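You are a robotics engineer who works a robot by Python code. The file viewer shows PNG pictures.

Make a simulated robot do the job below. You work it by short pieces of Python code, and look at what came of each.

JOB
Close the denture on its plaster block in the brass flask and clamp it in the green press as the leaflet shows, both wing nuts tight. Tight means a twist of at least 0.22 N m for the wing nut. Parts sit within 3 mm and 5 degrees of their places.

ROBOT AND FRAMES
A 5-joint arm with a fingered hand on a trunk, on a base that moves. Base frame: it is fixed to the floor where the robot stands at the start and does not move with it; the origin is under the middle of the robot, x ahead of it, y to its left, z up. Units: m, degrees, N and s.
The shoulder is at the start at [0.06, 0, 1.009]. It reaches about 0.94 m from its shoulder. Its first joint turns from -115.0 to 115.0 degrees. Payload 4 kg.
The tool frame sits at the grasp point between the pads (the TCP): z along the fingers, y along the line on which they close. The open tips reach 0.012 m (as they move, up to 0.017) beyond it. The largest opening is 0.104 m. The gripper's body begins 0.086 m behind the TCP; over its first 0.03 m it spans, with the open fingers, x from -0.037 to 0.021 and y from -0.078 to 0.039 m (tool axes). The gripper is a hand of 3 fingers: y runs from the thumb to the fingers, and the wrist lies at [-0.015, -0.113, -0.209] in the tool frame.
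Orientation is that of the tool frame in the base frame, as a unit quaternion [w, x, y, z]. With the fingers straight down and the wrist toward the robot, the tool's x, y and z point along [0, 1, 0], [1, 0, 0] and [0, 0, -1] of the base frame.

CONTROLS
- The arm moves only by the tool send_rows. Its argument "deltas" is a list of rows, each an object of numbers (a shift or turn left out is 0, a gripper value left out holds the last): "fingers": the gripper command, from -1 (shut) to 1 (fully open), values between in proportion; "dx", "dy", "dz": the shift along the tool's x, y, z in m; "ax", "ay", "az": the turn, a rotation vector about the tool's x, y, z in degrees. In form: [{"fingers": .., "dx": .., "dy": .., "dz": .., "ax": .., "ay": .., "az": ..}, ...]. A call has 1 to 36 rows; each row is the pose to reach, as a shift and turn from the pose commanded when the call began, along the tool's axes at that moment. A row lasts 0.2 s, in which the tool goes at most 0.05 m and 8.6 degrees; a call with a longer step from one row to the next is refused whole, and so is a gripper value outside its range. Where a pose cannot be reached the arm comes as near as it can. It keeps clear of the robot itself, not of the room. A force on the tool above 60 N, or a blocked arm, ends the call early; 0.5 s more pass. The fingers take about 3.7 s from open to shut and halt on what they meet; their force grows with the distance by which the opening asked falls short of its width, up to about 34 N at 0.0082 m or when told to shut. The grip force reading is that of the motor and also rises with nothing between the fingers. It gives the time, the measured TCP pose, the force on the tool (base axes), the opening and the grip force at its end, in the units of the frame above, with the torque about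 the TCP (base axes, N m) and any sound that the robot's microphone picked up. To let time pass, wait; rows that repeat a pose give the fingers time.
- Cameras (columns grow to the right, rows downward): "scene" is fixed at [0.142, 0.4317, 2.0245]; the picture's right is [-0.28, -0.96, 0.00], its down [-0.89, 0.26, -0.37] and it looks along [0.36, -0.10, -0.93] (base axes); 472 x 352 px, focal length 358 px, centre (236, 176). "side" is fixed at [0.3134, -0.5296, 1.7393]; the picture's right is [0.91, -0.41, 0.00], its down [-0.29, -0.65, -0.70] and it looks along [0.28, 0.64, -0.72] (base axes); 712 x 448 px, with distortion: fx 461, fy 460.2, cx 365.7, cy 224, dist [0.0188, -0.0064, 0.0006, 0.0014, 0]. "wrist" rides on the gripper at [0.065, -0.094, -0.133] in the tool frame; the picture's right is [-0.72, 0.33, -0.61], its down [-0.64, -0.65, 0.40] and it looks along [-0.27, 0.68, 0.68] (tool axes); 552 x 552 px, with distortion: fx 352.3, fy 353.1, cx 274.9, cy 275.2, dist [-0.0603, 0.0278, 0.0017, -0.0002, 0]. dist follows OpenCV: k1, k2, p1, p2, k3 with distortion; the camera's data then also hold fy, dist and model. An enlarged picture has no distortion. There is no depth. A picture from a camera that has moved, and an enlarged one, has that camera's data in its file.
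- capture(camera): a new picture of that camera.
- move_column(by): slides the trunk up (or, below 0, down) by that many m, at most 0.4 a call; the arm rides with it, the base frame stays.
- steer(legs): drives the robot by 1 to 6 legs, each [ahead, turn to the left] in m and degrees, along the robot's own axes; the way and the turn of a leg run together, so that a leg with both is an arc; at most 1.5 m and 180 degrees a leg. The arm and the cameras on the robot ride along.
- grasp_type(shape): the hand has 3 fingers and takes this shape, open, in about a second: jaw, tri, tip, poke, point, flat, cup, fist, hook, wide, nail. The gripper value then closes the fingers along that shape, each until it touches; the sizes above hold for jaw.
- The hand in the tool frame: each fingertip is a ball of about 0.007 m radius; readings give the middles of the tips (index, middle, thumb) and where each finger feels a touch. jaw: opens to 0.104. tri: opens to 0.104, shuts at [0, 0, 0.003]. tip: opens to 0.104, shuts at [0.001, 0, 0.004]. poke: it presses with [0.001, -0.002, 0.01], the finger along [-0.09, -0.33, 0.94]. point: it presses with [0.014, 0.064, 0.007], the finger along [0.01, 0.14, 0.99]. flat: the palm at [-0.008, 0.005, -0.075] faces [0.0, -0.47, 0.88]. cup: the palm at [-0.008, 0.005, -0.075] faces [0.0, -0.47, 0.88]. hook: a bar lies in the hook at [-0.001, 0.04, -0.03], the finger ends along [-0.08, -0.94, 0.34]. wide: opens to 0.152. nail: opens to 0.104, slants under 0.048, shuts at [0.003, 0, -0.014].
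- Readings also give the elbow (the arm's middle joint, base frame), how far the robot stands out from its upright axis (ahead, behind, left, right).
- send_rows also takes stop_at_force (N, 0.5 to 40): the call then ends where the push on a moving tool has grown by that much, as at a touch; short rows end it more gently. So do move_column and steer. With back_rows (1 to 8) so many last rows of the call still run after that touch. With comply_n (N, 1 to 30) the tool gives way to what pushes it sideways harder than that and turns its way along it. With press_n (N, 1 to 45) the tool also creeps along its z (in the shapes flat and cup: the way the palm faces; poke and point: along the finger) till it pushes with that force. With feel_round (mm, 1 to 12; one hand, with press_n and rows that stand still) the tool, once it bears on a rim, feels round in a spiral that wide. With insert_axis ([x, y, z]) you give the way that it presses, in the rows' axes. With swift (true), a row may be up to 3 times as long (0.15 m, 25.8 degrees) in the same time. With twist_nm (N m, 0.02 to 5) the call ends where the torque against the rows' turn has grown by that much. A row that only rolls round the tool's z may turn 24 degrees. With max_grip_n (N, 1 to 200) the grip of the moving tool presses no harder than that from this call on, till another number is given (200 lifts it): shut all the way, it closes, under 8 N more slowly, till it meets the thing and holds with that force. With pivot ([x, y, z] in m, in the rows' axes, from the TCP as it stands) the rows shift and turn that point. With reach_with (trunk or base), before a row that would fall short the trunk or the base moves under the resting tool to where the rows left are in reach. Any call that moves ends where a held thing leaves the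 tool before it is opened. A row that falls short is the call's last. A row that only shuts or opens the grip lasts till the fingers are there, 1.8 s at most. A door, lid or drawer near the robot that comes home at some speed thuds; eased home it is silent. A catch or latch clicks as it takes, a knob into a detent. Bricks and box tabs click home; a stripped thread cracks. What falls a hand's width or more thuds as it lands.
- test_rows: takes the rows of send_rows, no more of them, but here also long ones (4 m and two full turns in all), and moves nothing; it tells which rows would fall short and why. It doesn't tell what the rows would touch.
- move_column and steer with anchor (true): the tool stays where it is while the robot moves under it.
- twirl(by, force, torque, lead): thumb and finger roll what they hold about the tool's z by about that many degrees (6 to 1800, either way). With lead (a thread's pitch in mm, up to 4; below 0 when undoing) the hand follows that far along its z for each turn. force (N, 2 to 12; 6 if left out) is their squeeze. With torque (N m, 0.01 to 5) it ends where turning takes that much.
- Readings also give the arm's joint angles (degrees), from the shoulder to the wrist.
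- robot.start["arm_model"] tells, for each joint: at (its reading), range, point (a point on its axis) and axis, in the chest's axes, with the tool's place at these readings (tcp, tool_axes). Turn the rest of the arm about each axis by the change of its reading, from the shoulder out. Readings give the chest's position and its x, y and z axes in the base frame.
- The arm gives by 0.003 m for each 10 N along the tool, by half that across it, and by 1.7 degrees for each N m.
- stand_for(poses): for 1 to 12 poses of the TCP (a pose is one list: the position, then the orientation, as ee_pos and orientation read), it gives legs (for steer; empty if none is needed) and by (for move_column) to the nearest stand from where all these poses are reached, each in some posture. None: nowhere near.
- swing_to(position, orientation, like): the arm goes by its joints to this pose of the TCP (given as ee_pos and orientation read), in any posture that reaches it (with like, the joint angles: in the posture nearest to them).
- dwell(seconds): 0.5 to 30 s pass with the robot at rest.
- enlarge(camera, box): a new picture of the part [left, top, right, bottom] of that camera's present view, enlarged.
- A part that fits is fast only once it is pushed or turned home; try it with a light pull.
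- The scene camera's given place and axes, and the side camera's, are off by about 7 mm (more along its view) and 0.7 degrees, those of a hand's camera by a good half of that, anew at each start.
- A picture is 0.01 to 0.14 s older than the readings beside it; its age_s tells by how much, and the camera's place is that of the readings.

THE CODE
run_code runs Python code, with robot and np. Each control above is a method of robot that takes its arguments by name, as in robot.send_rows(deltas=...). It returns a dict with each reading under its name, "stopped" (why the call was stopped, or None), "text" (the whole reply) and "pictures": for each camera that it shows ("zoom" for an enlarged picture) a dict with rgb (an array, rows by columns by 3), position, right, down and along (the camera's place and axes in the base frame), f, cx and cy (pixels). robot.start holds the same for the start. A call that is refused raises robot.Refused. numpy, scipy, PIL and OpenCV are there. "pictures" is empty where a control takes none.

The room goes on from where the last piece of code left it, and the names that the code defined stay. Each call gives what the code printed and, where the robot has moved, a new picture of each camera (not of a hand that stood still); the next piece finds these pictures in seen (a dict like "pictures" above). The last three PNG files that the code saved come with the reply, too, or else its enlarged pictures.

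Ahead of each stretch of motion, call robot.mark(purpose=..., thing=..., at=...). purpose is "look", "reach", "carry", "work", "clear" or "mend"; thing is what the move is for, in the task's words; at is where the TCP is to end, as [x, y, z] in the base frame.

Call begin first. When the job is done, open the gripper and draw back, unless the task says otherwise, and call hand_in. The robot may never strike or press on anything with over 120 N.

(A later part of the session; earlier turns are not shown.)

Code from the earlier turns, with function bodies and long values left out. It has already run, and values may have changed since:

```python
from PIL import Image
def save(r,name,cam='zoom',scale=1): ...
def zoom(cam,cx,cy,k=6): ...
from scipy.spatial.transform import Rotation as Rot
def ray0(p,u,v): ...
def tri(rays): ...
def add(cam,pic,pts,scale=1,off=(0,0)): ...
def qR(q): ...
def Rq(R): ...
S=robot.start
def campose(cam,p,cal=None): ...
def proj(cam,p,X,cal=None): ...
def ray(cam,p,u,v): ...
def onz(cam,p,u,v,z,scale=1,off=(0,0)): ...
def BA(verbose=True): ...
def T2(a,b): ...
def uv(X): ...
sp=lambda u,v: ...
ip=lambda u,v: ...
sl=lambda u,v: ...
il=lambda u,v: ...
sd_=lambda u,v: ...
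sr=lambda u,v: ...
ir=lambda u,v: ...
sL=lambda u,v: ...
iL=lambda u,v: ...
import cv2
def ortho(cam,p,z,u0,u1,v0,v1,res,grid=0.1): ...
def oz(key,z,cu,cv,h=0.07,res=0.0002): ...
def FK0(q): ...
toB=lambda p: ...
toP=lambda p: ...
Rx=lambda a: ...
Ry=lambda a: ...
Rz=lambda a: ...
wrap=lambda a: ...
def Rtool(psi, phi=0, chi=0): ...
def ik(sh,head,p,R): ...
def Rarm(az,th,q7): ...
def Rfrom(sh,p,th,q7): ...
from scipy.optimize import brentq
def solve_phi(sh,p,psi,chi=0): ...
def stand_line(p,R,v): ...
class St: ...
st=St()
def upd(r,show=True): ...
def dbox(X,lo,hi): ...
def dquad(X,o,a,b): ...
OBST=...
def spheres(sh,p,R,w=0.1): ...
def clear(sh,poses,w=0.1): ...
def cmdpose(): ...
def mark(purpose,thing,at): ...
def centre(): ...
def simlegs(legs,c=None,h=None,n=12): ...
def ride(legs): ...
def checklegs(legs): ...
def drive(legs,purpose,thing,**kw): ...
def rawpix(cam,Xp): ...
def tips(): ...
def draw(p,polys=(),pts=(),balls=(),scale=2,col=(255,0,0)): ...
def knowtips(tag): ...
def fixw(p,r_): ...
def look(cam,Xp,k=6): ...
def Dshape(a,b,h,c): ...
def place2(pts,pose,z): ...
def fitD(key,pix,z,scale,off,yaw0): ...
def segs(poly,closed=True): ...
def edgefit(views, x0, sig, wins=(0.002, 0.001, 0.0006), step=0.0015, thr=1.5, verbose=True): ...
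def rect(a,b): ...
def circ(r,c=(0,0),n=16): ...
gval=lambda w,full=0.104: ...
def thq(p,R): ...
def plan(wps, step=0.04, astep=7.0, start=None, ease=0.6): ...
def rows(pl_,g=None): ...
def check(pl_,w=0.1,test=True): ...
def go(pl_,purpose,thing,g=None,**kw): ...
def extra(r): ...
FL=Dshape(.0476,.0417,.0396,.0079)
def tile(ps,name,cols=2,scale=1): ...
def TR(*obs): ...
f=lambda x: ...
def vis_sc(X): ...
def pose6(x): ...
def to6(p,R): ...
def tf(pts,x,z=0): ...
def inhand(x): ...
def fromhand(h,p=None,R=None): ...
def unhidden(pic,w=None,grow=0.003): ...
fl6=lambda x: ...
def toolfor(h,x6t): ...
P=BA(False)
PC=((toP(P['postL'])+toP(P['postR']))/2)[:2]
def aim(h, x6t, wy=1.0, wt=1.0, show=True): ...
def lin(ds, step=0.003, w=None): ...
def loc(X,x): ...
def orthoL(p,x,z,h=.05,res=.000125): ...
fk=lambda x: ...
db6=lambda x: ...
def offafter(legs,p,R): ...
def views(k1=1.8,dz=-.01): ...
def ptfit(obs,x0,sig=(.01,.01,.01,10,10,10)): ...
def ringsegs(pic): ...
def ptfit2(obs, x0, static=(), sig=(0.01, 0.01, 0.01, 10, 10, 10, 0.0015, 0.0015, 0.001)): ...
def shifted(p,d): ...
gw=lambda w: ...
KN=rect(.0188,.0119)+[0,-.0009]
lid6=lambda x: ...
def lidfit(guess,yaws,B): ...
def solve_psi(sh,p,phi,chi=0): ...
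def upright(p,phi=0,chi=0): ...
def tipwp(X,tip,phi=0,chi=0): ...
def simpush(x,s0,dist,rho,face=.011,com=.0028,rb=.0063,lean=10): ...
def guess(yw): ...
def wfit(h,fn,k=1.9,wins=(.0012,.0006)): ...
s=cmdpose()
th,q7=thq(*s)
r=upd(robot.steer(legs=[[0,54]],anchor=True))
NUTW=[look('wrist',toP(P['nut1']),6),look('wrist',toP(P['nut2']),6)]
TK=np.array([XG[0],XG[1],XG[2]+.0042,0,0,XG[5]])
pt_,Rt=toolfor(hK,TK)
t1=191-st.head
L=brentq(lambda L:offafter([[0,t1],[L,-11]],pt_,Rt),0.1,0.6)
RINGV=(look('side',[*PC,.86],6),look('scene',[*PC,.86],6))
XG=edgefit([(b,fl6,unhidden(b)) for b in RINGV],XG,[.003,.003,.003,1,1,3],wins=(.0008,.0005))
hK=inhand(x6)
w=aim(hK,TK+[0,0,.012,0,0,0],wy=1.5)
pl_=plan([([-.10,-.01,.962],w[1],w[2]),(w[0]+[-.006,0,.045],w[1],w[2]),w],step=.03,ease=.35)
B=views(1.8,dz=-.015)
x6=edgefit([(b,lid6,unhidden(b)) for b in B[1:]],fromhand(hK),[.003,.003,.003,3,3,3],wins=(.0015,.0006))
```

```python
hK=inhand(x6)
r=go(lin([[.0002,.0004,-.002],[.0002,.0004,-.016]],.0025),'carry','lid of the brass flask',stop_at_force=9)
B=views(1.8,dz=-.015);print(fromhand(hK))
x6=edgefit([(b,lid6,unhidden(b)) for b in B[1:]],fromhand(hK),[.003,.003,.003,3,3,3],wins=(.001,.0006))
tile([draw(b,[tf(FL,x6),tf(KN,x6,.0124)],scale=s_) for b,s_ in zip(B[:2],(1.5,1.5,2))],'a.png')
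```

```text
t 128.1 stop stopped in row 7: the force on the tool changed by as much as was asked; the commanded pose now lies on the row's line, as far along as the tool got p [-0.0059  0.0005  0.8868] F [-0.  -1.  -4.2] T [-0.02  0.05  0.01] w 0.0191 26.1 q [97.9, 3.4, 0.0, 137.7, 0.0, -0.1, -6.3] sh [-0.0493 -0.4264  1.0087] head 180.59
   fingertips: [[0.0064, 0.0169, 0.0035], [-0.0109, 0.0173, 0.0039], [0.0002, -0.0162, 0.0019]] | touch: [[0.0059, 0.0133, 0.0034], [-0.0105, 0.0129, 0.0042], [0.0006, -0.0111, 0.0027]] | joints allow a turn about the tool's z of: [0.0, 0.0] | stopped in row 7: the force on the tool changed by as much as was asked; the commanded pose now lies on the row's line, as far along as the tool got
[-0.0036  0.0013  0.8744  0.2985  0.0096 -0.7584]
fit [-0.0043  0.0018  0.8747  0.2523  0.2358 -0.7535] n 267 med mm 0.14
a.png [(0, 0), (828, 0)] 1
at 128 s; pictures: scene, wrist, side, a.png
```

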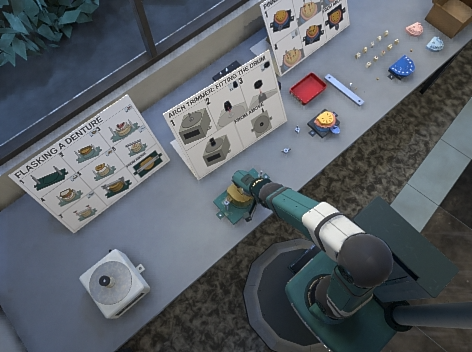

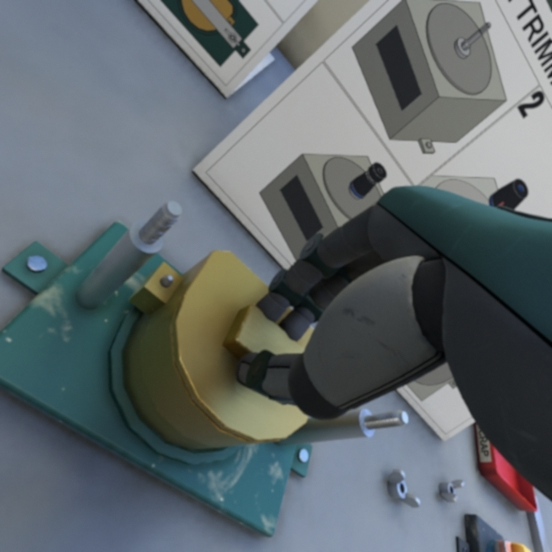

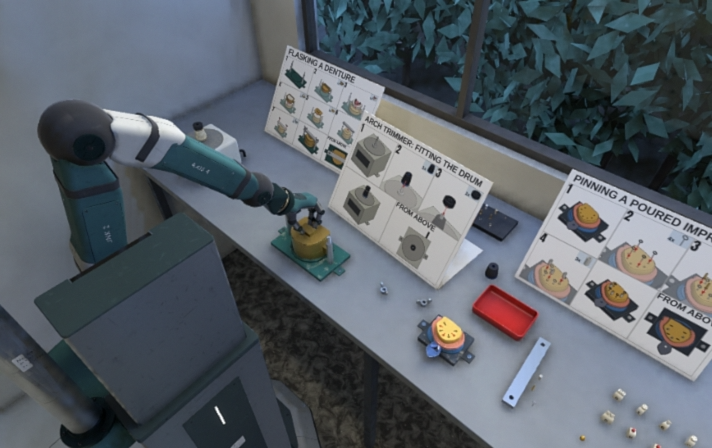

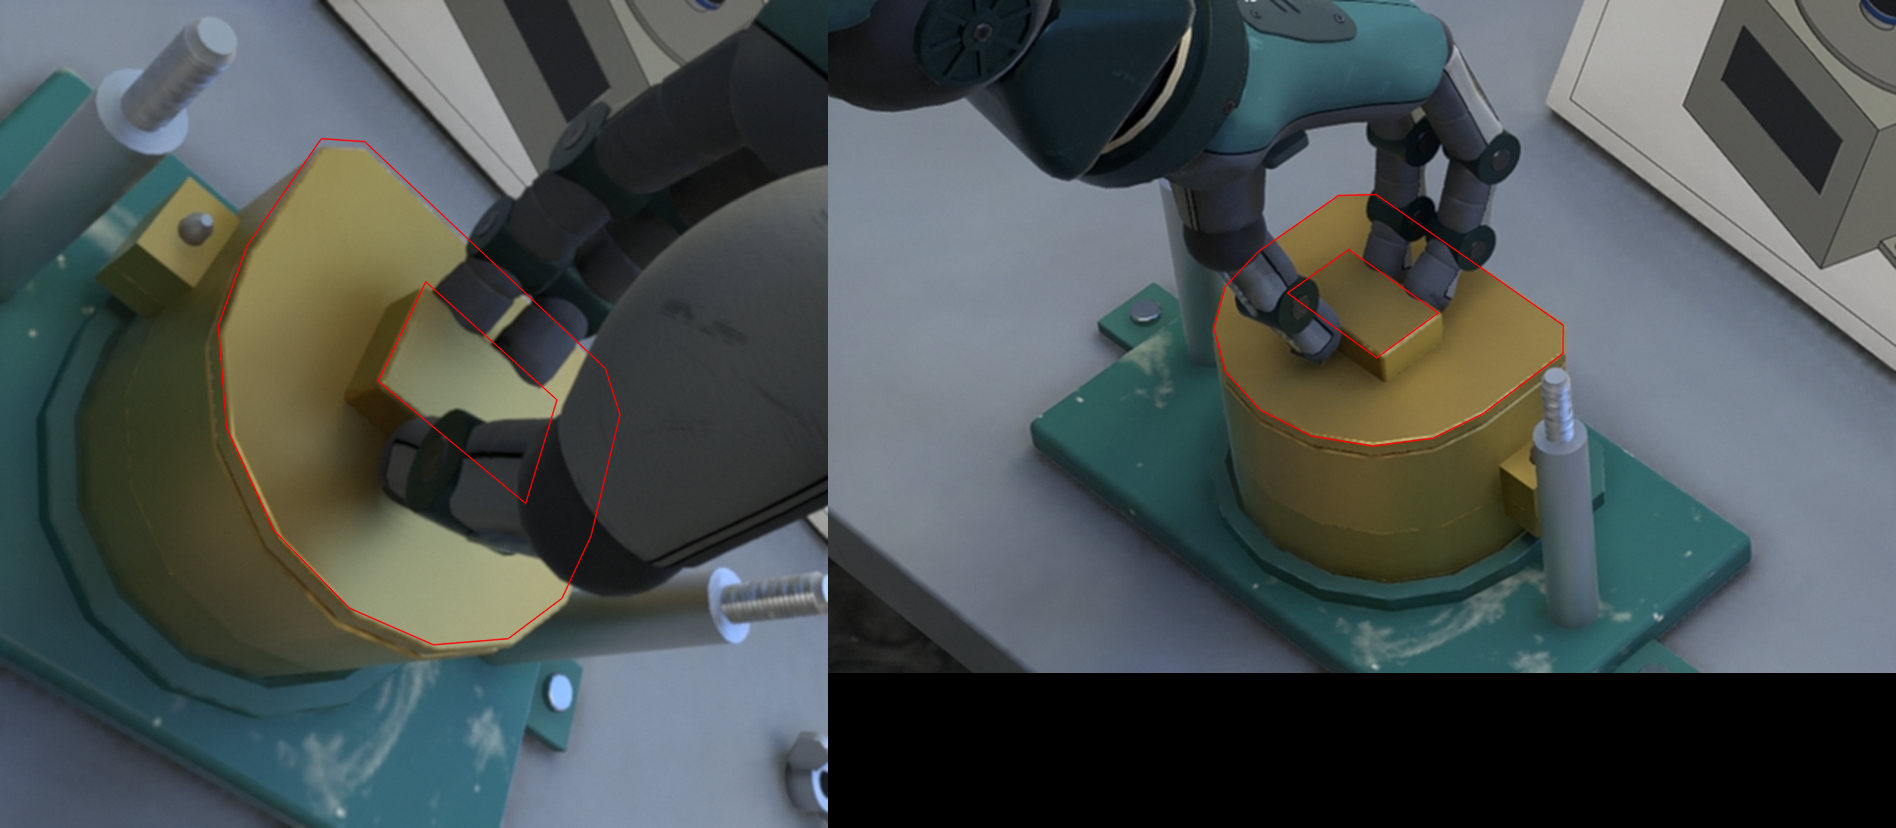

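```python
mark('clear','lid of the brass flask',st.p+[0,0,.07])
r=upd(robot.send_rows(deltas=[dict(fingers=gw(.04))]));extra(r)
s=cmdpose();th,q7=thq(*s)
pl_=plan([(s[0]+[0,0,.025],th,q7),([-.04,-.005,.955],th,q7),([-.24,-.04,.965],th+3,-15)],step=.035,ease=.4)
if check(pl_,.04): go(pl_,'clear','lid of the brass flask',[gw(.04)]*2+[gw(.08)]*(len(pl_[1])-2))
b2=look('side',[*PC,.86],6);b3=look('scene',[*PC,.86],6)
xlid=edgefit([(b,lid6,unhidden(b)) for b in(b2,b3)],x6,[.003,.003,.003,3,3,3],wins=(.001,.0006))
w0=dict(S['pictures']['wrist']);K=np.array([[w0['f'],0,w0['cx']],[0,w0['fy'],w0['cy']],[0,0,1]]);w0['rgb']=cv2.undistort(w0['rgb'],K,np.array(w0['dist']))
zs=look('side',[.56,.05,.81],3.2);zc=look('scene',[.56,.05,.81],4.5)
tile([draw(b2,scale=1.4),draw(b3,scale=1.7),ortho('wrist',w0,0,0.6,2.0,-1.1,0.2,0.002,.2),ortho('side',zs,0.8005,0.43,0.70,-0.08,0.19,0.0004,.02),ortho('scene',zc,0.8005,0.43,0.70,-0.08,0.19,0.0004,.02)],'a.png',cols=2)
tile([ortho('side',zs,0.827,0.43,0.70,-0.08,0.19,0.0004,.02),ortho('scene',zc,0.827,0.43,0.70,-0.08,0.19,0.0004,.02)],'b.png')
```

```text
t 129.4 stop None p [-0.0058  0.0006  0.8871] F [ 0.4 -1.   0.7] T [-0.09  0.03 -0.01] w 0.0417 0.0 q [97.9, 3.4, 0.0, 137.7, 0.0, -0.2, -6.3] sh [-0.0493 -0.4266  1.0088] head 180.59
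   mean force: [-0.09, -0.11, -0.71] | fingertips: [[0.0076, 0.0266, 0.0033], [-0.0112, 0.0273, 0.0036], [0.0004, -0.0293, 0.0022]] | touch: [-, -, [0.0046, -0.0318, 0.0116]] | joints allow a turn about the tool's z of: [0.0, 0.0]
10 rows ok True qmin [ 65.  -8. 129.   2. -15.] qmax [ 98.   2. 137.  19.  -6.] {'postL': (0.036, 'fing')}
every row is in reach
t 132.0 stop None p [-0.2413 -0.0392  0.9672] F [ 0.2 -0.6 -0.6] T [ 0.01 -0.02 -0.04] w 0.0776 0.1 q [65.0, -4.2, 0.0, 129.0, 0.0, 19.5, -15.0] sh [-0.05   -0.4261  1.0109] head 180.59
   fingertips: [[0.0054, 0.0472, 0.0044], [-0.0114, 0.047, 0.004], [0.0, -0.0476, 0.0034]] | joints allow a turn about the tool's z of: [0.0, 0.0]
fit [-0.0041  0.0018  0.875  -0.1324  0.3397 -0.4007] n 509 med mm 0.16
a.png [(0, 0), (996, 0), (0, 628), (700, 628), (0, 1303)] 1
b.png [(0, 0), (675, 0)] 1
at 132 s; pictures: scene, wrist, side, a.png, b.png
```

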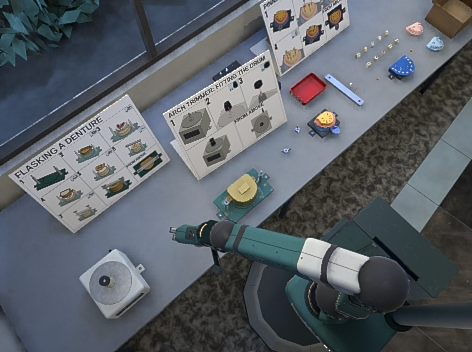

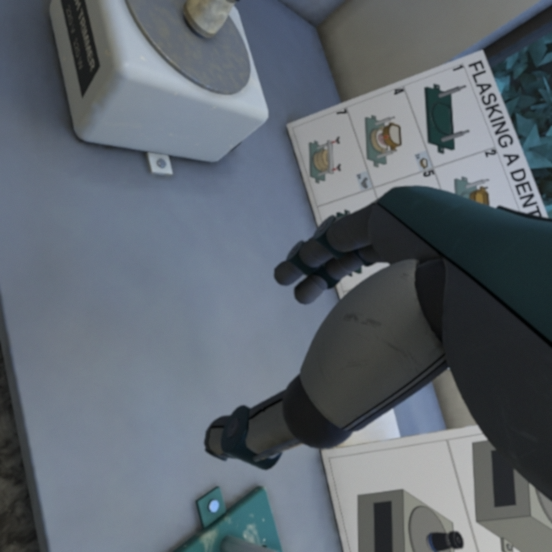

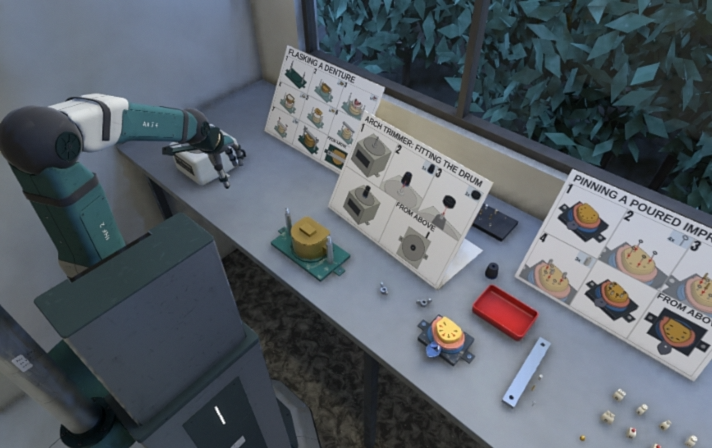

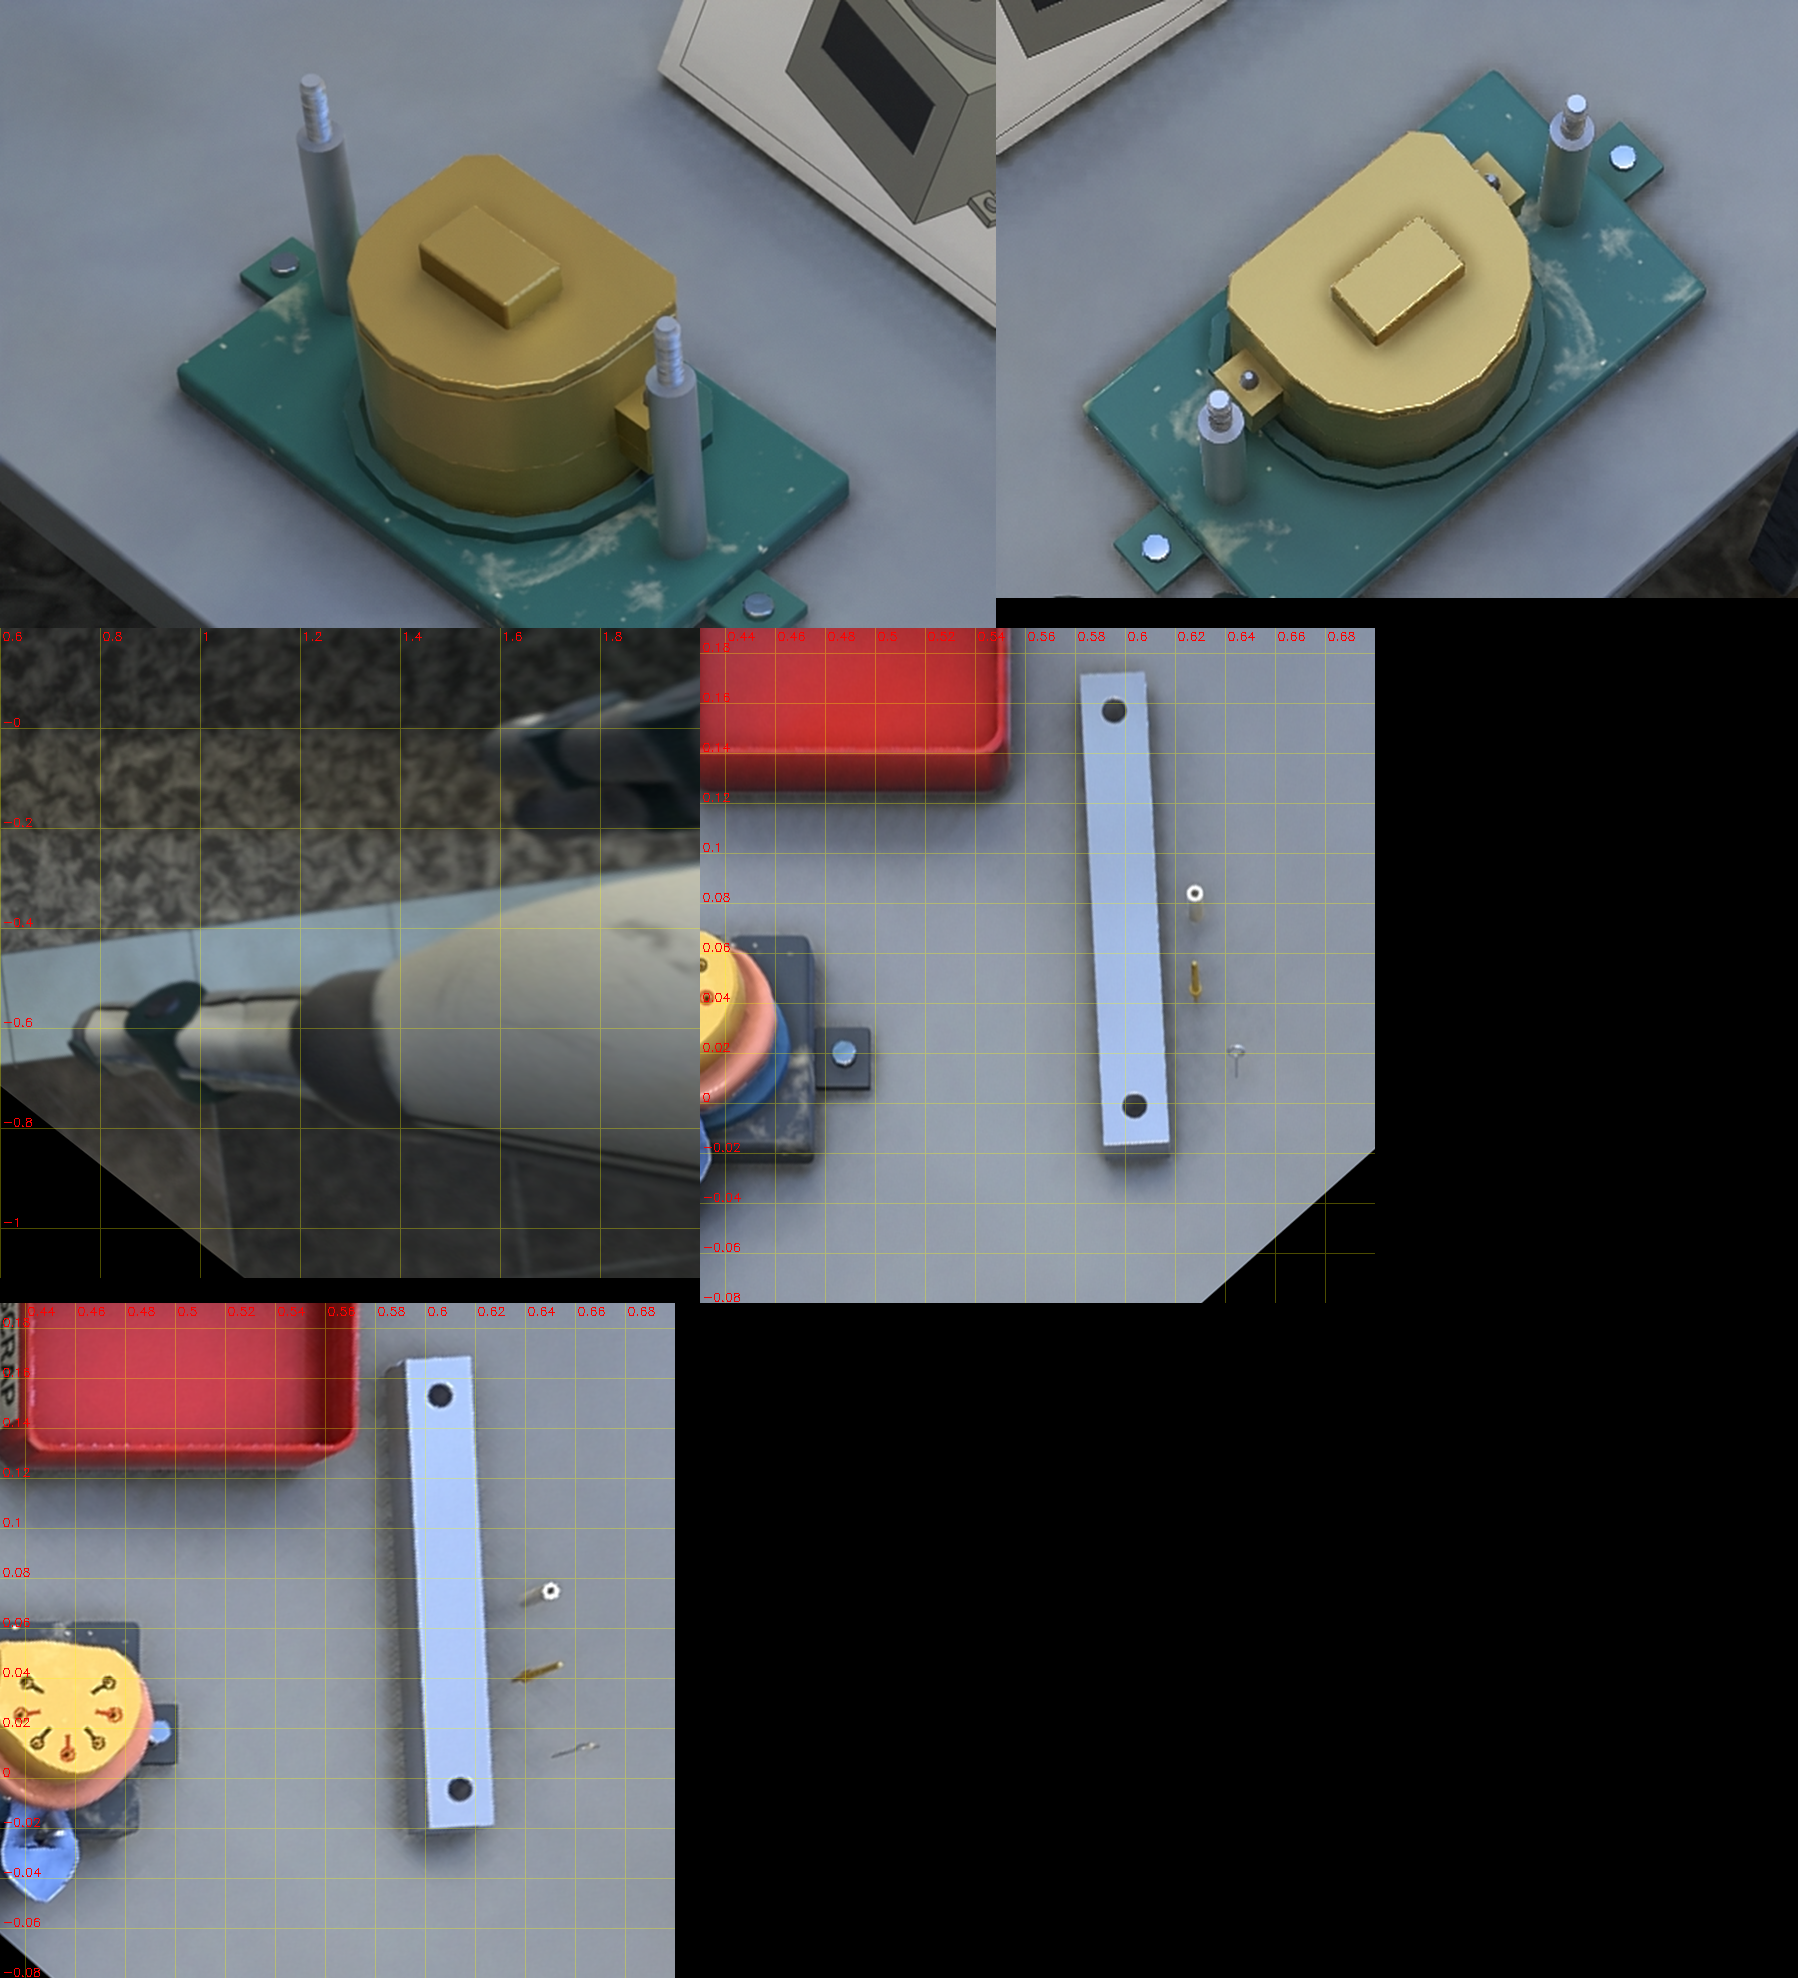

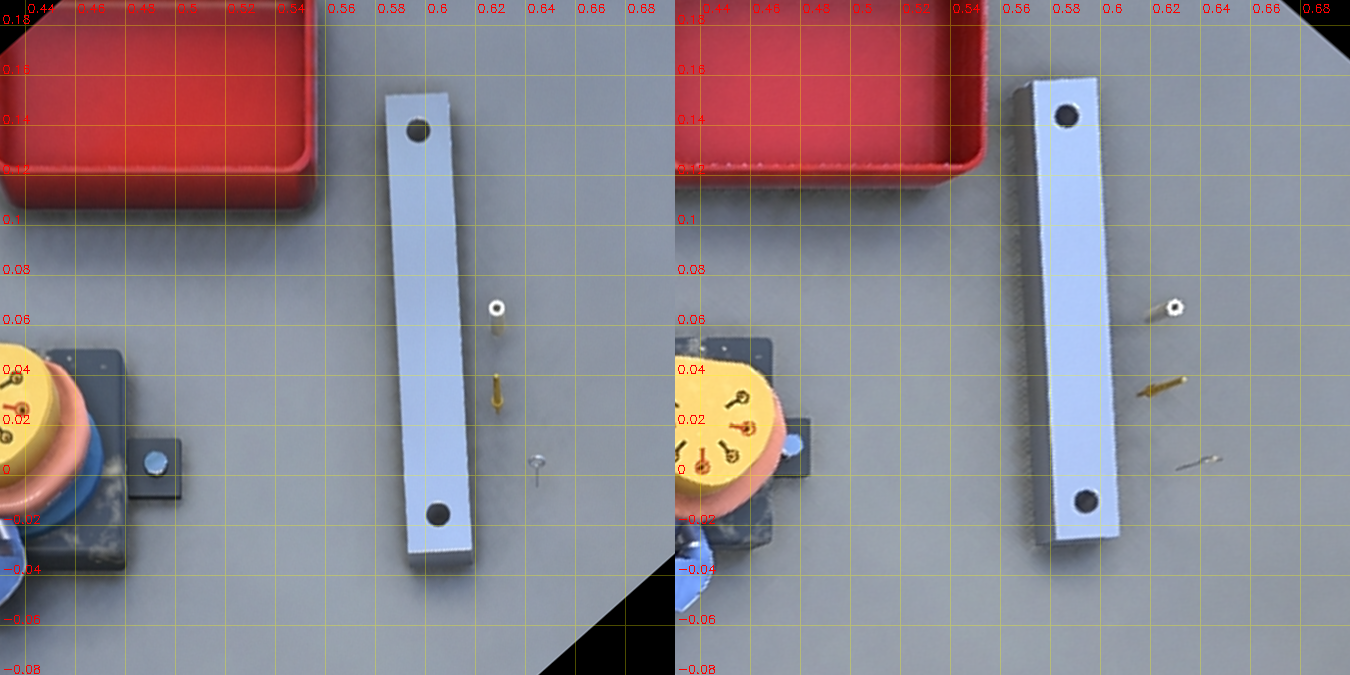

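```python
import inspect
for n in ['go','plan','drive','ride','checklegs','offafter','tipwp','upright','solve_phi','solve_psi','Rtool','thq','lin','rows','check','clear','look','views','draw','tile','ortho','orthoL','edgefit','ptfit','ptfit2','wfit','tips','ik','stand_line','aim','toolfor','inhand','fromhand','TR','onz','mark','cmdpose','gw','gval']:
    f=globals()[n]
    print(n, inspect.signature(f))
print(st['p'],st['sh'],st['head'])
print(OBST)
pics={c:robot.capture(camera=c)['pictures'][c] for c in ['scene','side','wrist']}
from PIL import Image
tile([Image.fromarray(pics['side']['rgb']).resize((1424,896),Image.LANCZOS)],'a.png',1)
tile([Image.fromarray(pics['scene']['rgb']).resize((1416,1056),Image.LANCZOS)],'b.png',1)
```

```text
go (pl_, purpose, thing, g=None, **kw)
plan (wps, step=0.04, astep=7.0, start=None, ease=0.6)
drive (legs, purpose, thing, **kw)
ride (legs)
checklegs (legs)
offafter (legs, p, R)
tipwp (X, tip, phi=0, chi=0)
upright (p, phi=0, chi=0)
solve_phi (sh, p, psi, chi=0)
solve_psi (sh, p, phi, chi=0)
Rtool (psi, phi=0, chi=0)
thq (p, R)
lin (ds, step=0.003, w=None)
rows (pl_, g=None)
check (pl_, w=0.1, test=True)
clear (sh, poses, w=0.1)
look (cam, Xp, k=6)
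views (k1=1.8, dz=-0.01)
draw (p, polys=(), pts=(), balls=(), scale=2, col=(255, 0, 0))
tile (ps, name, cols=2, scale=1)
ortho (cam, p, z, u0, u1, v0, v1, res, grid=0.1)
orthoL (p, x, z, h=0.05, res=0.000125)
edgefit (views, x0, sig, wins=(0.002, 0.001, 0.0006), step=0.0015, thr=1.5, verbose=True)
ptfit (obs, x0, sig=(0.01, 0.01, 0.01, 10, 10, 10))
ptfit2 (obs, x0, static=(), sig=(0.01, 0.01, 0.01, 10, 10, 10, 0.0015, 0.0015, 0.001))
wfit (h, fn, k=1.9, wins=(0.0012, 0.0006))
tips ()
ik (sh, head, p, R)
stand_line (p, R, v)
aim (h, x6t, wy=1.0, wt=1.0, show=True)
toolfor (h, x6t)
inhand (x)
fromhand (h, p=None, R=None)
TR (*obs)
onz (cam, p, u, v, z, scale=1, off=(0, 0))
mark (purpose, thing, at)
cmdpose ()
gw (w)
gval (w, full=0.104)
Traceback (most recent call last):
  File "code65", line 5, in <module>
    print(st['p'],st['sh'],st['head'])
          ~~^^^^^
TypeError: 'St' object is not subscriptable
at 132 s; pictures: none, as the robot has not moved
```

```python
print(st.p,st.sh,st.head)
print(OBST)
pics={c:robot.capture(camera=c)['pictures'][c] for c in ['scene','side','wrist']}
from PIL import Image
Image.fromarray(pics['side']['rgb']).resize((1424,896),Image.LANCZOS).save('a.png')
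Image.fromarray(pics['scene']['rgb']).resize((1416,1056),Image.LANCZOS).save('b.png')
print(robot.start['arm_model'])
print(st.r['text'])
```

```text
[-0.2413 -0.0392  0.9672] [-0.05   -0.4261  1.0109] 180.59042605906419
{'trim': <function <lambda> at 0x7f835c6ef740>, 'drum': <function <lambda> at 0x7f8356f4ab60>, 'L1': <function <lambda> at 0x7f8356fcbba0>, 'L2': <function <lambda> at 0x7f835c6ee660>, 'L3': <function <lambda> at 0x7f835c6ee700>, 'postL': <function <lambda> at 0x7f835c6ee480>, 'postR': <function <lambda> at 0x7f835c6ee7a0>, 'red': <function <lambda> at 0x7f835c6ee8e0>, 'imp': <function <lambda> at 0x7f835c6ee980>, 'wall': <function <lambda> at 0x7f835c6eea20>}
{'at': [33.33, -17.45, 0.0, 132.43, 0.0, 28.03, 0.86], 'range': [[-112.0, 112.0], [-18.0, 155.0], [0.0, 0.0], [2.0, 147.0], [0.0, 0.0], [-115.0, 115.0], [-172.0, 172.0]], 'point': [[0.06, -0.0001, -0.0999], [0.06, -0.0001, 0.0001], [0.0345, 0.0167, 0.0972], [0.0048, 0.0363, 0.335], [0.1039, -0.0289, 0.321], [0.2865, -0.149, 0.2192], [0.3217, -0.1722, 0.1633]], 'axis': [[0.0, 0.0001, -1.0], [0.5494, 0.8355, 0.0], [0.0, 0.0, 0.0], [0.5494, 0.8355, 0.0], [0.0, 0.0, 0.0], [0.5494, 0.8355, 0.0], [0.5028, -0.3306, -0.7987]], 'slides': [False, False, False, False, False, False, False], 'tcp': [0.3901, -0.1984, 0.0101], 'tool_axes': [[0.5594, 0.8289, 0.0091], [0.8289, -0.5594, -0.0002], [0.0049, 0.0076, -1.0]]}
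time: 132.0
ee_pos: [0.3821, 0.4908, 0.9672]
orientation: [0.069, 0.24, 0.968, -0.037]
wrist_force: [-0.5, -0.4, -0.6]
torque: [-0.01, -0.02, -0.04]
width: 0.0776
grasp_force: 0.1
shape: wide
fingertips: [[0.0054, 0.0472, 0.0044], [-0.0114, 0.047, 0.004], [0.0, -0.0476, 0.0034]]
joint angles: [65.0, -4.2, 0.0, 129.0, 0.0, 19.5, -15.0]
elbow: [0.118, 0.1656, 1.3525]
joints allow a turn about the tool's z of: [0.0, 0.0]
trunk travel left (down, up): [-0.523, 0.467]
robot x, y, heading: [0.135, 0.0999, 114.9]
stands out: [0.301, 0.286, 0.326, 0.457]
chest position: [0.1338, 0.1016, 1.01]
chest axes: [[-0.4232, 0.906, 0.0], [-0.906, -0.4232, 0.0], [0.0, 0.0, 1.0]]
at 132 s; pictures: a.png, b.png
```

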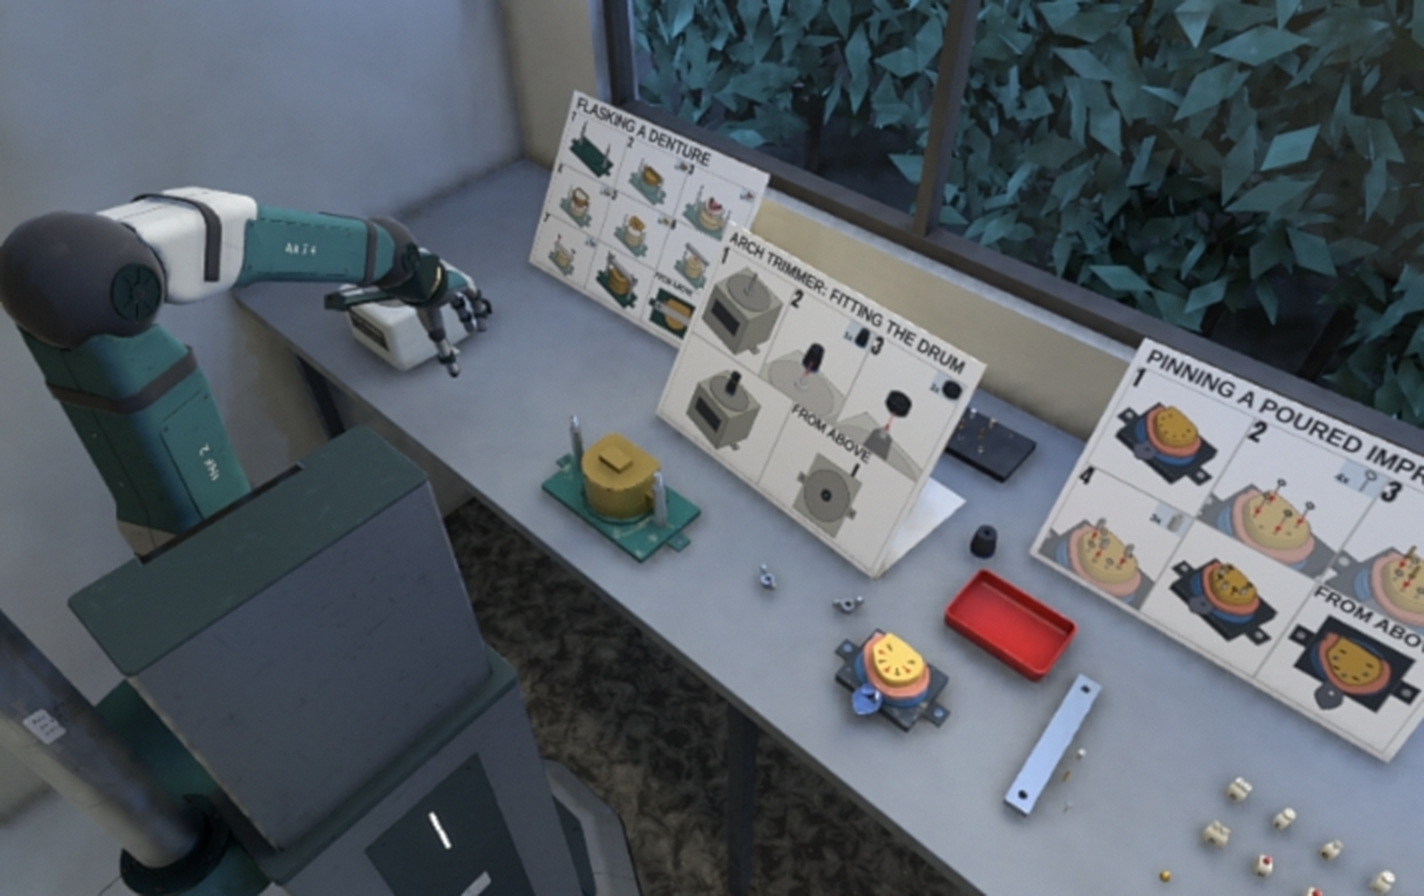

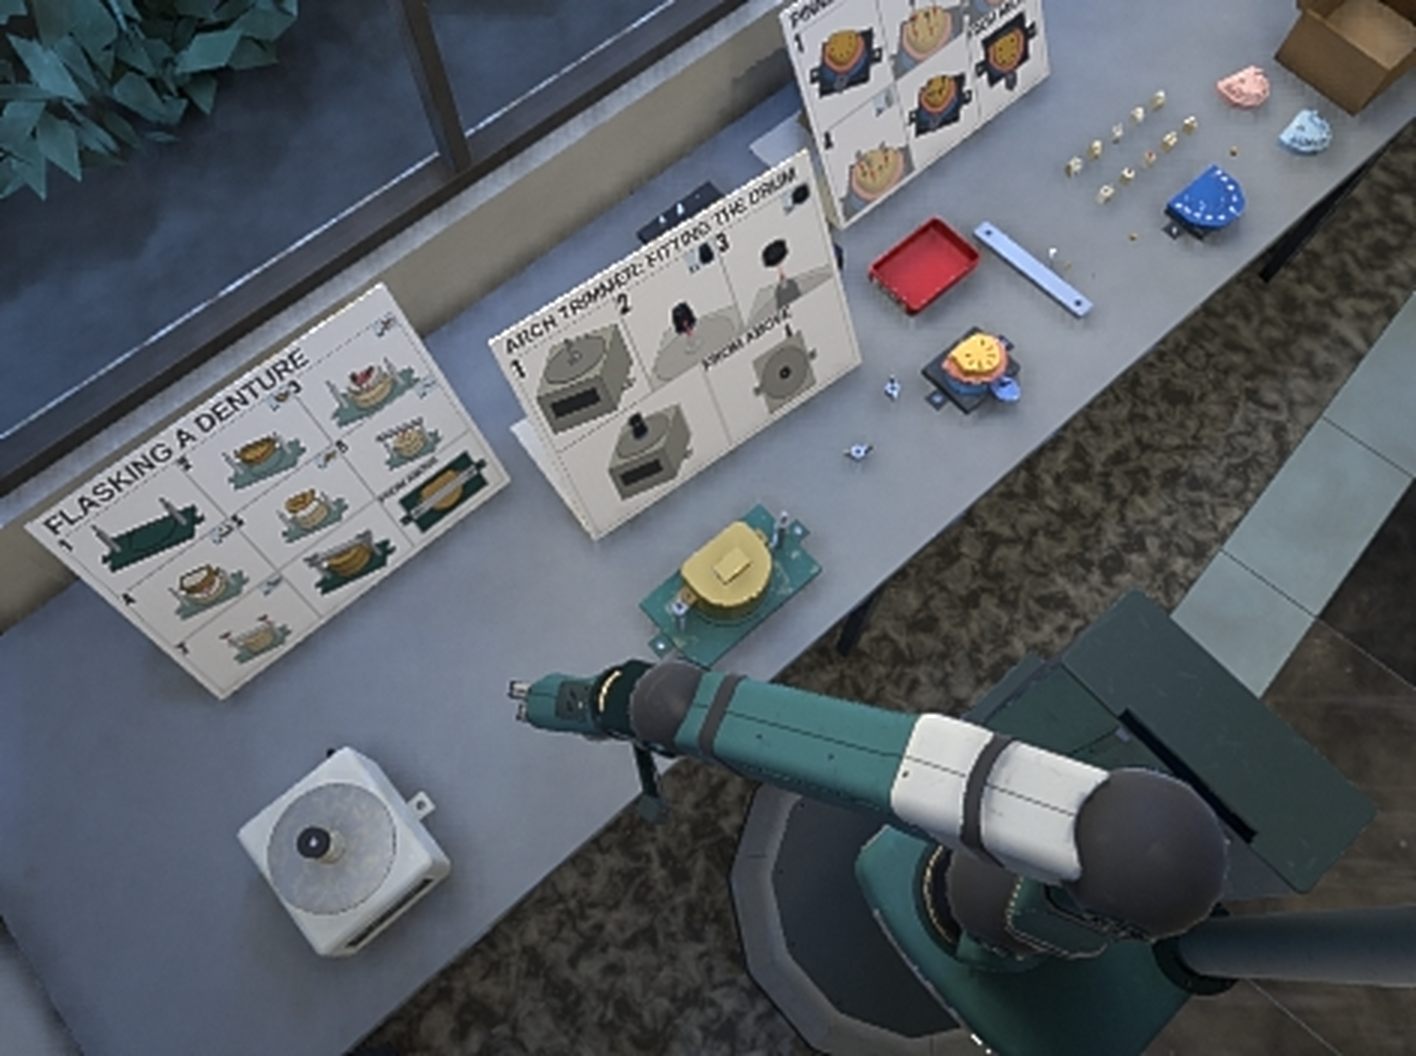

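```python
zs=look('side',[0.57,0.06,0.81],3.0); zc=look('scene',[0.57,0.06,0.81],4.5)
def barm(x6):
    out=[tf(rect(0.185,0.0255),x6,0.0)]
    return out
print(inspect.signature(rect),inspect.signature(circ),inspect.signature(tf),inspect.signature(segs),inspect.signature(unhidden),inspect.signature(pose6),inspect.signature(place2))
zl=robot.enlarge(camera='scene',box=[5,90,175,240])['pictures']['zoom']
tile([draw(zs,pts=[toP(P['barF']),toP(P['barN'])]),draw(zc,pts=[toP(P['barF']),toP(P['barN'])])],'a.png',1)
Image.fromarray(zl['rgb']).resize((1200,int(1200*zl['rgb'].shape[0]/zl['rgb'].shape[1])),Image.LANCZOS).save('b.png')
print({k:np.round(toP(v),4) for k,v in P.items()})
```

```text
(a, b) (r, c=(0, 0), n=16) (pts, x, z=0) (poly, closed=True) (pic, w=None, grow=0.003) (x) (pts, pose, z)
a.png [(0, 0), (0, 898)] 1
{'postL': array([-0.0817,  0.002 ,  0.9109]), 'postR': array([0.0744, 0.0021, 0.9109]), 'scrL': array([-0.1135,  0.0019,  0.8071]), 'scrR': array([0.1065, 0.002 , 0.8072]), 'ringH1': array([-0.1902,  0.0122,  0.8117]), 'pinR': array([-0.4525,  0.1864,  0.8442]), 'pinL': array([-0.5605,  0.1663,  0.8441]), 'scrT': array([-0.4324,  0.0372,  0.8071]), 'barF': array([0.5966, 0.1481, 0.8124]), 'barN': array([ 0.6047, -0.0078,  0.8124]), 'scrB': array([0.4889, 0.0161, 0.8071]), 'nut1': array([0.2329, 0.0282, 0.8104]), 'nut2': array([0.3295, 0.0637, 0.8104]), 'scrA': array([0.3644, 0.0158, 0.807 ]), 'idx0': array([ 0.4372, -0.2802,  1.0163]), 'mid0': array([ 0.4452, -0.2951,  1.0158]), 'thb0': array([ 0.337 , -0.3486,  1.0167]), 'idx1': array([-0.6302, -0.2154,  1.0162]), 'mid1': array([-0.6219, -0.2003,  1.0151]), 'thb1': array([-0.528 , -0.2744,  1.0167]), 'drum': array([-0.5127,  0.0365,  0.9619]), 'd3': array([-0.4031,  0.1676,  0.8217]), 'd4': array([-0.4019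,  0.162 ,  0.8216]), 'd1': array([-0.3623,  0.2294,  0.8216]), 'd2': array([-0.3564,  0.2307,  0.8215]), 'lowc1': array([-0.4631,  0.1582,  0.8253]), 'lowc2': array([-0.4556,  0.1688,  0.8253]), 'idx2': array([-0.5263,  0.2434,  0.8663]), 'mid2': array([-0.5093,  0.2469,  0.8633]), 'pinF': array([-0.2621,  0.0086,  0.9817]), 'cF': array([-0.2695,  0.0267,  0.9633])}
at 132 s; pictures: a.png, b.png
```

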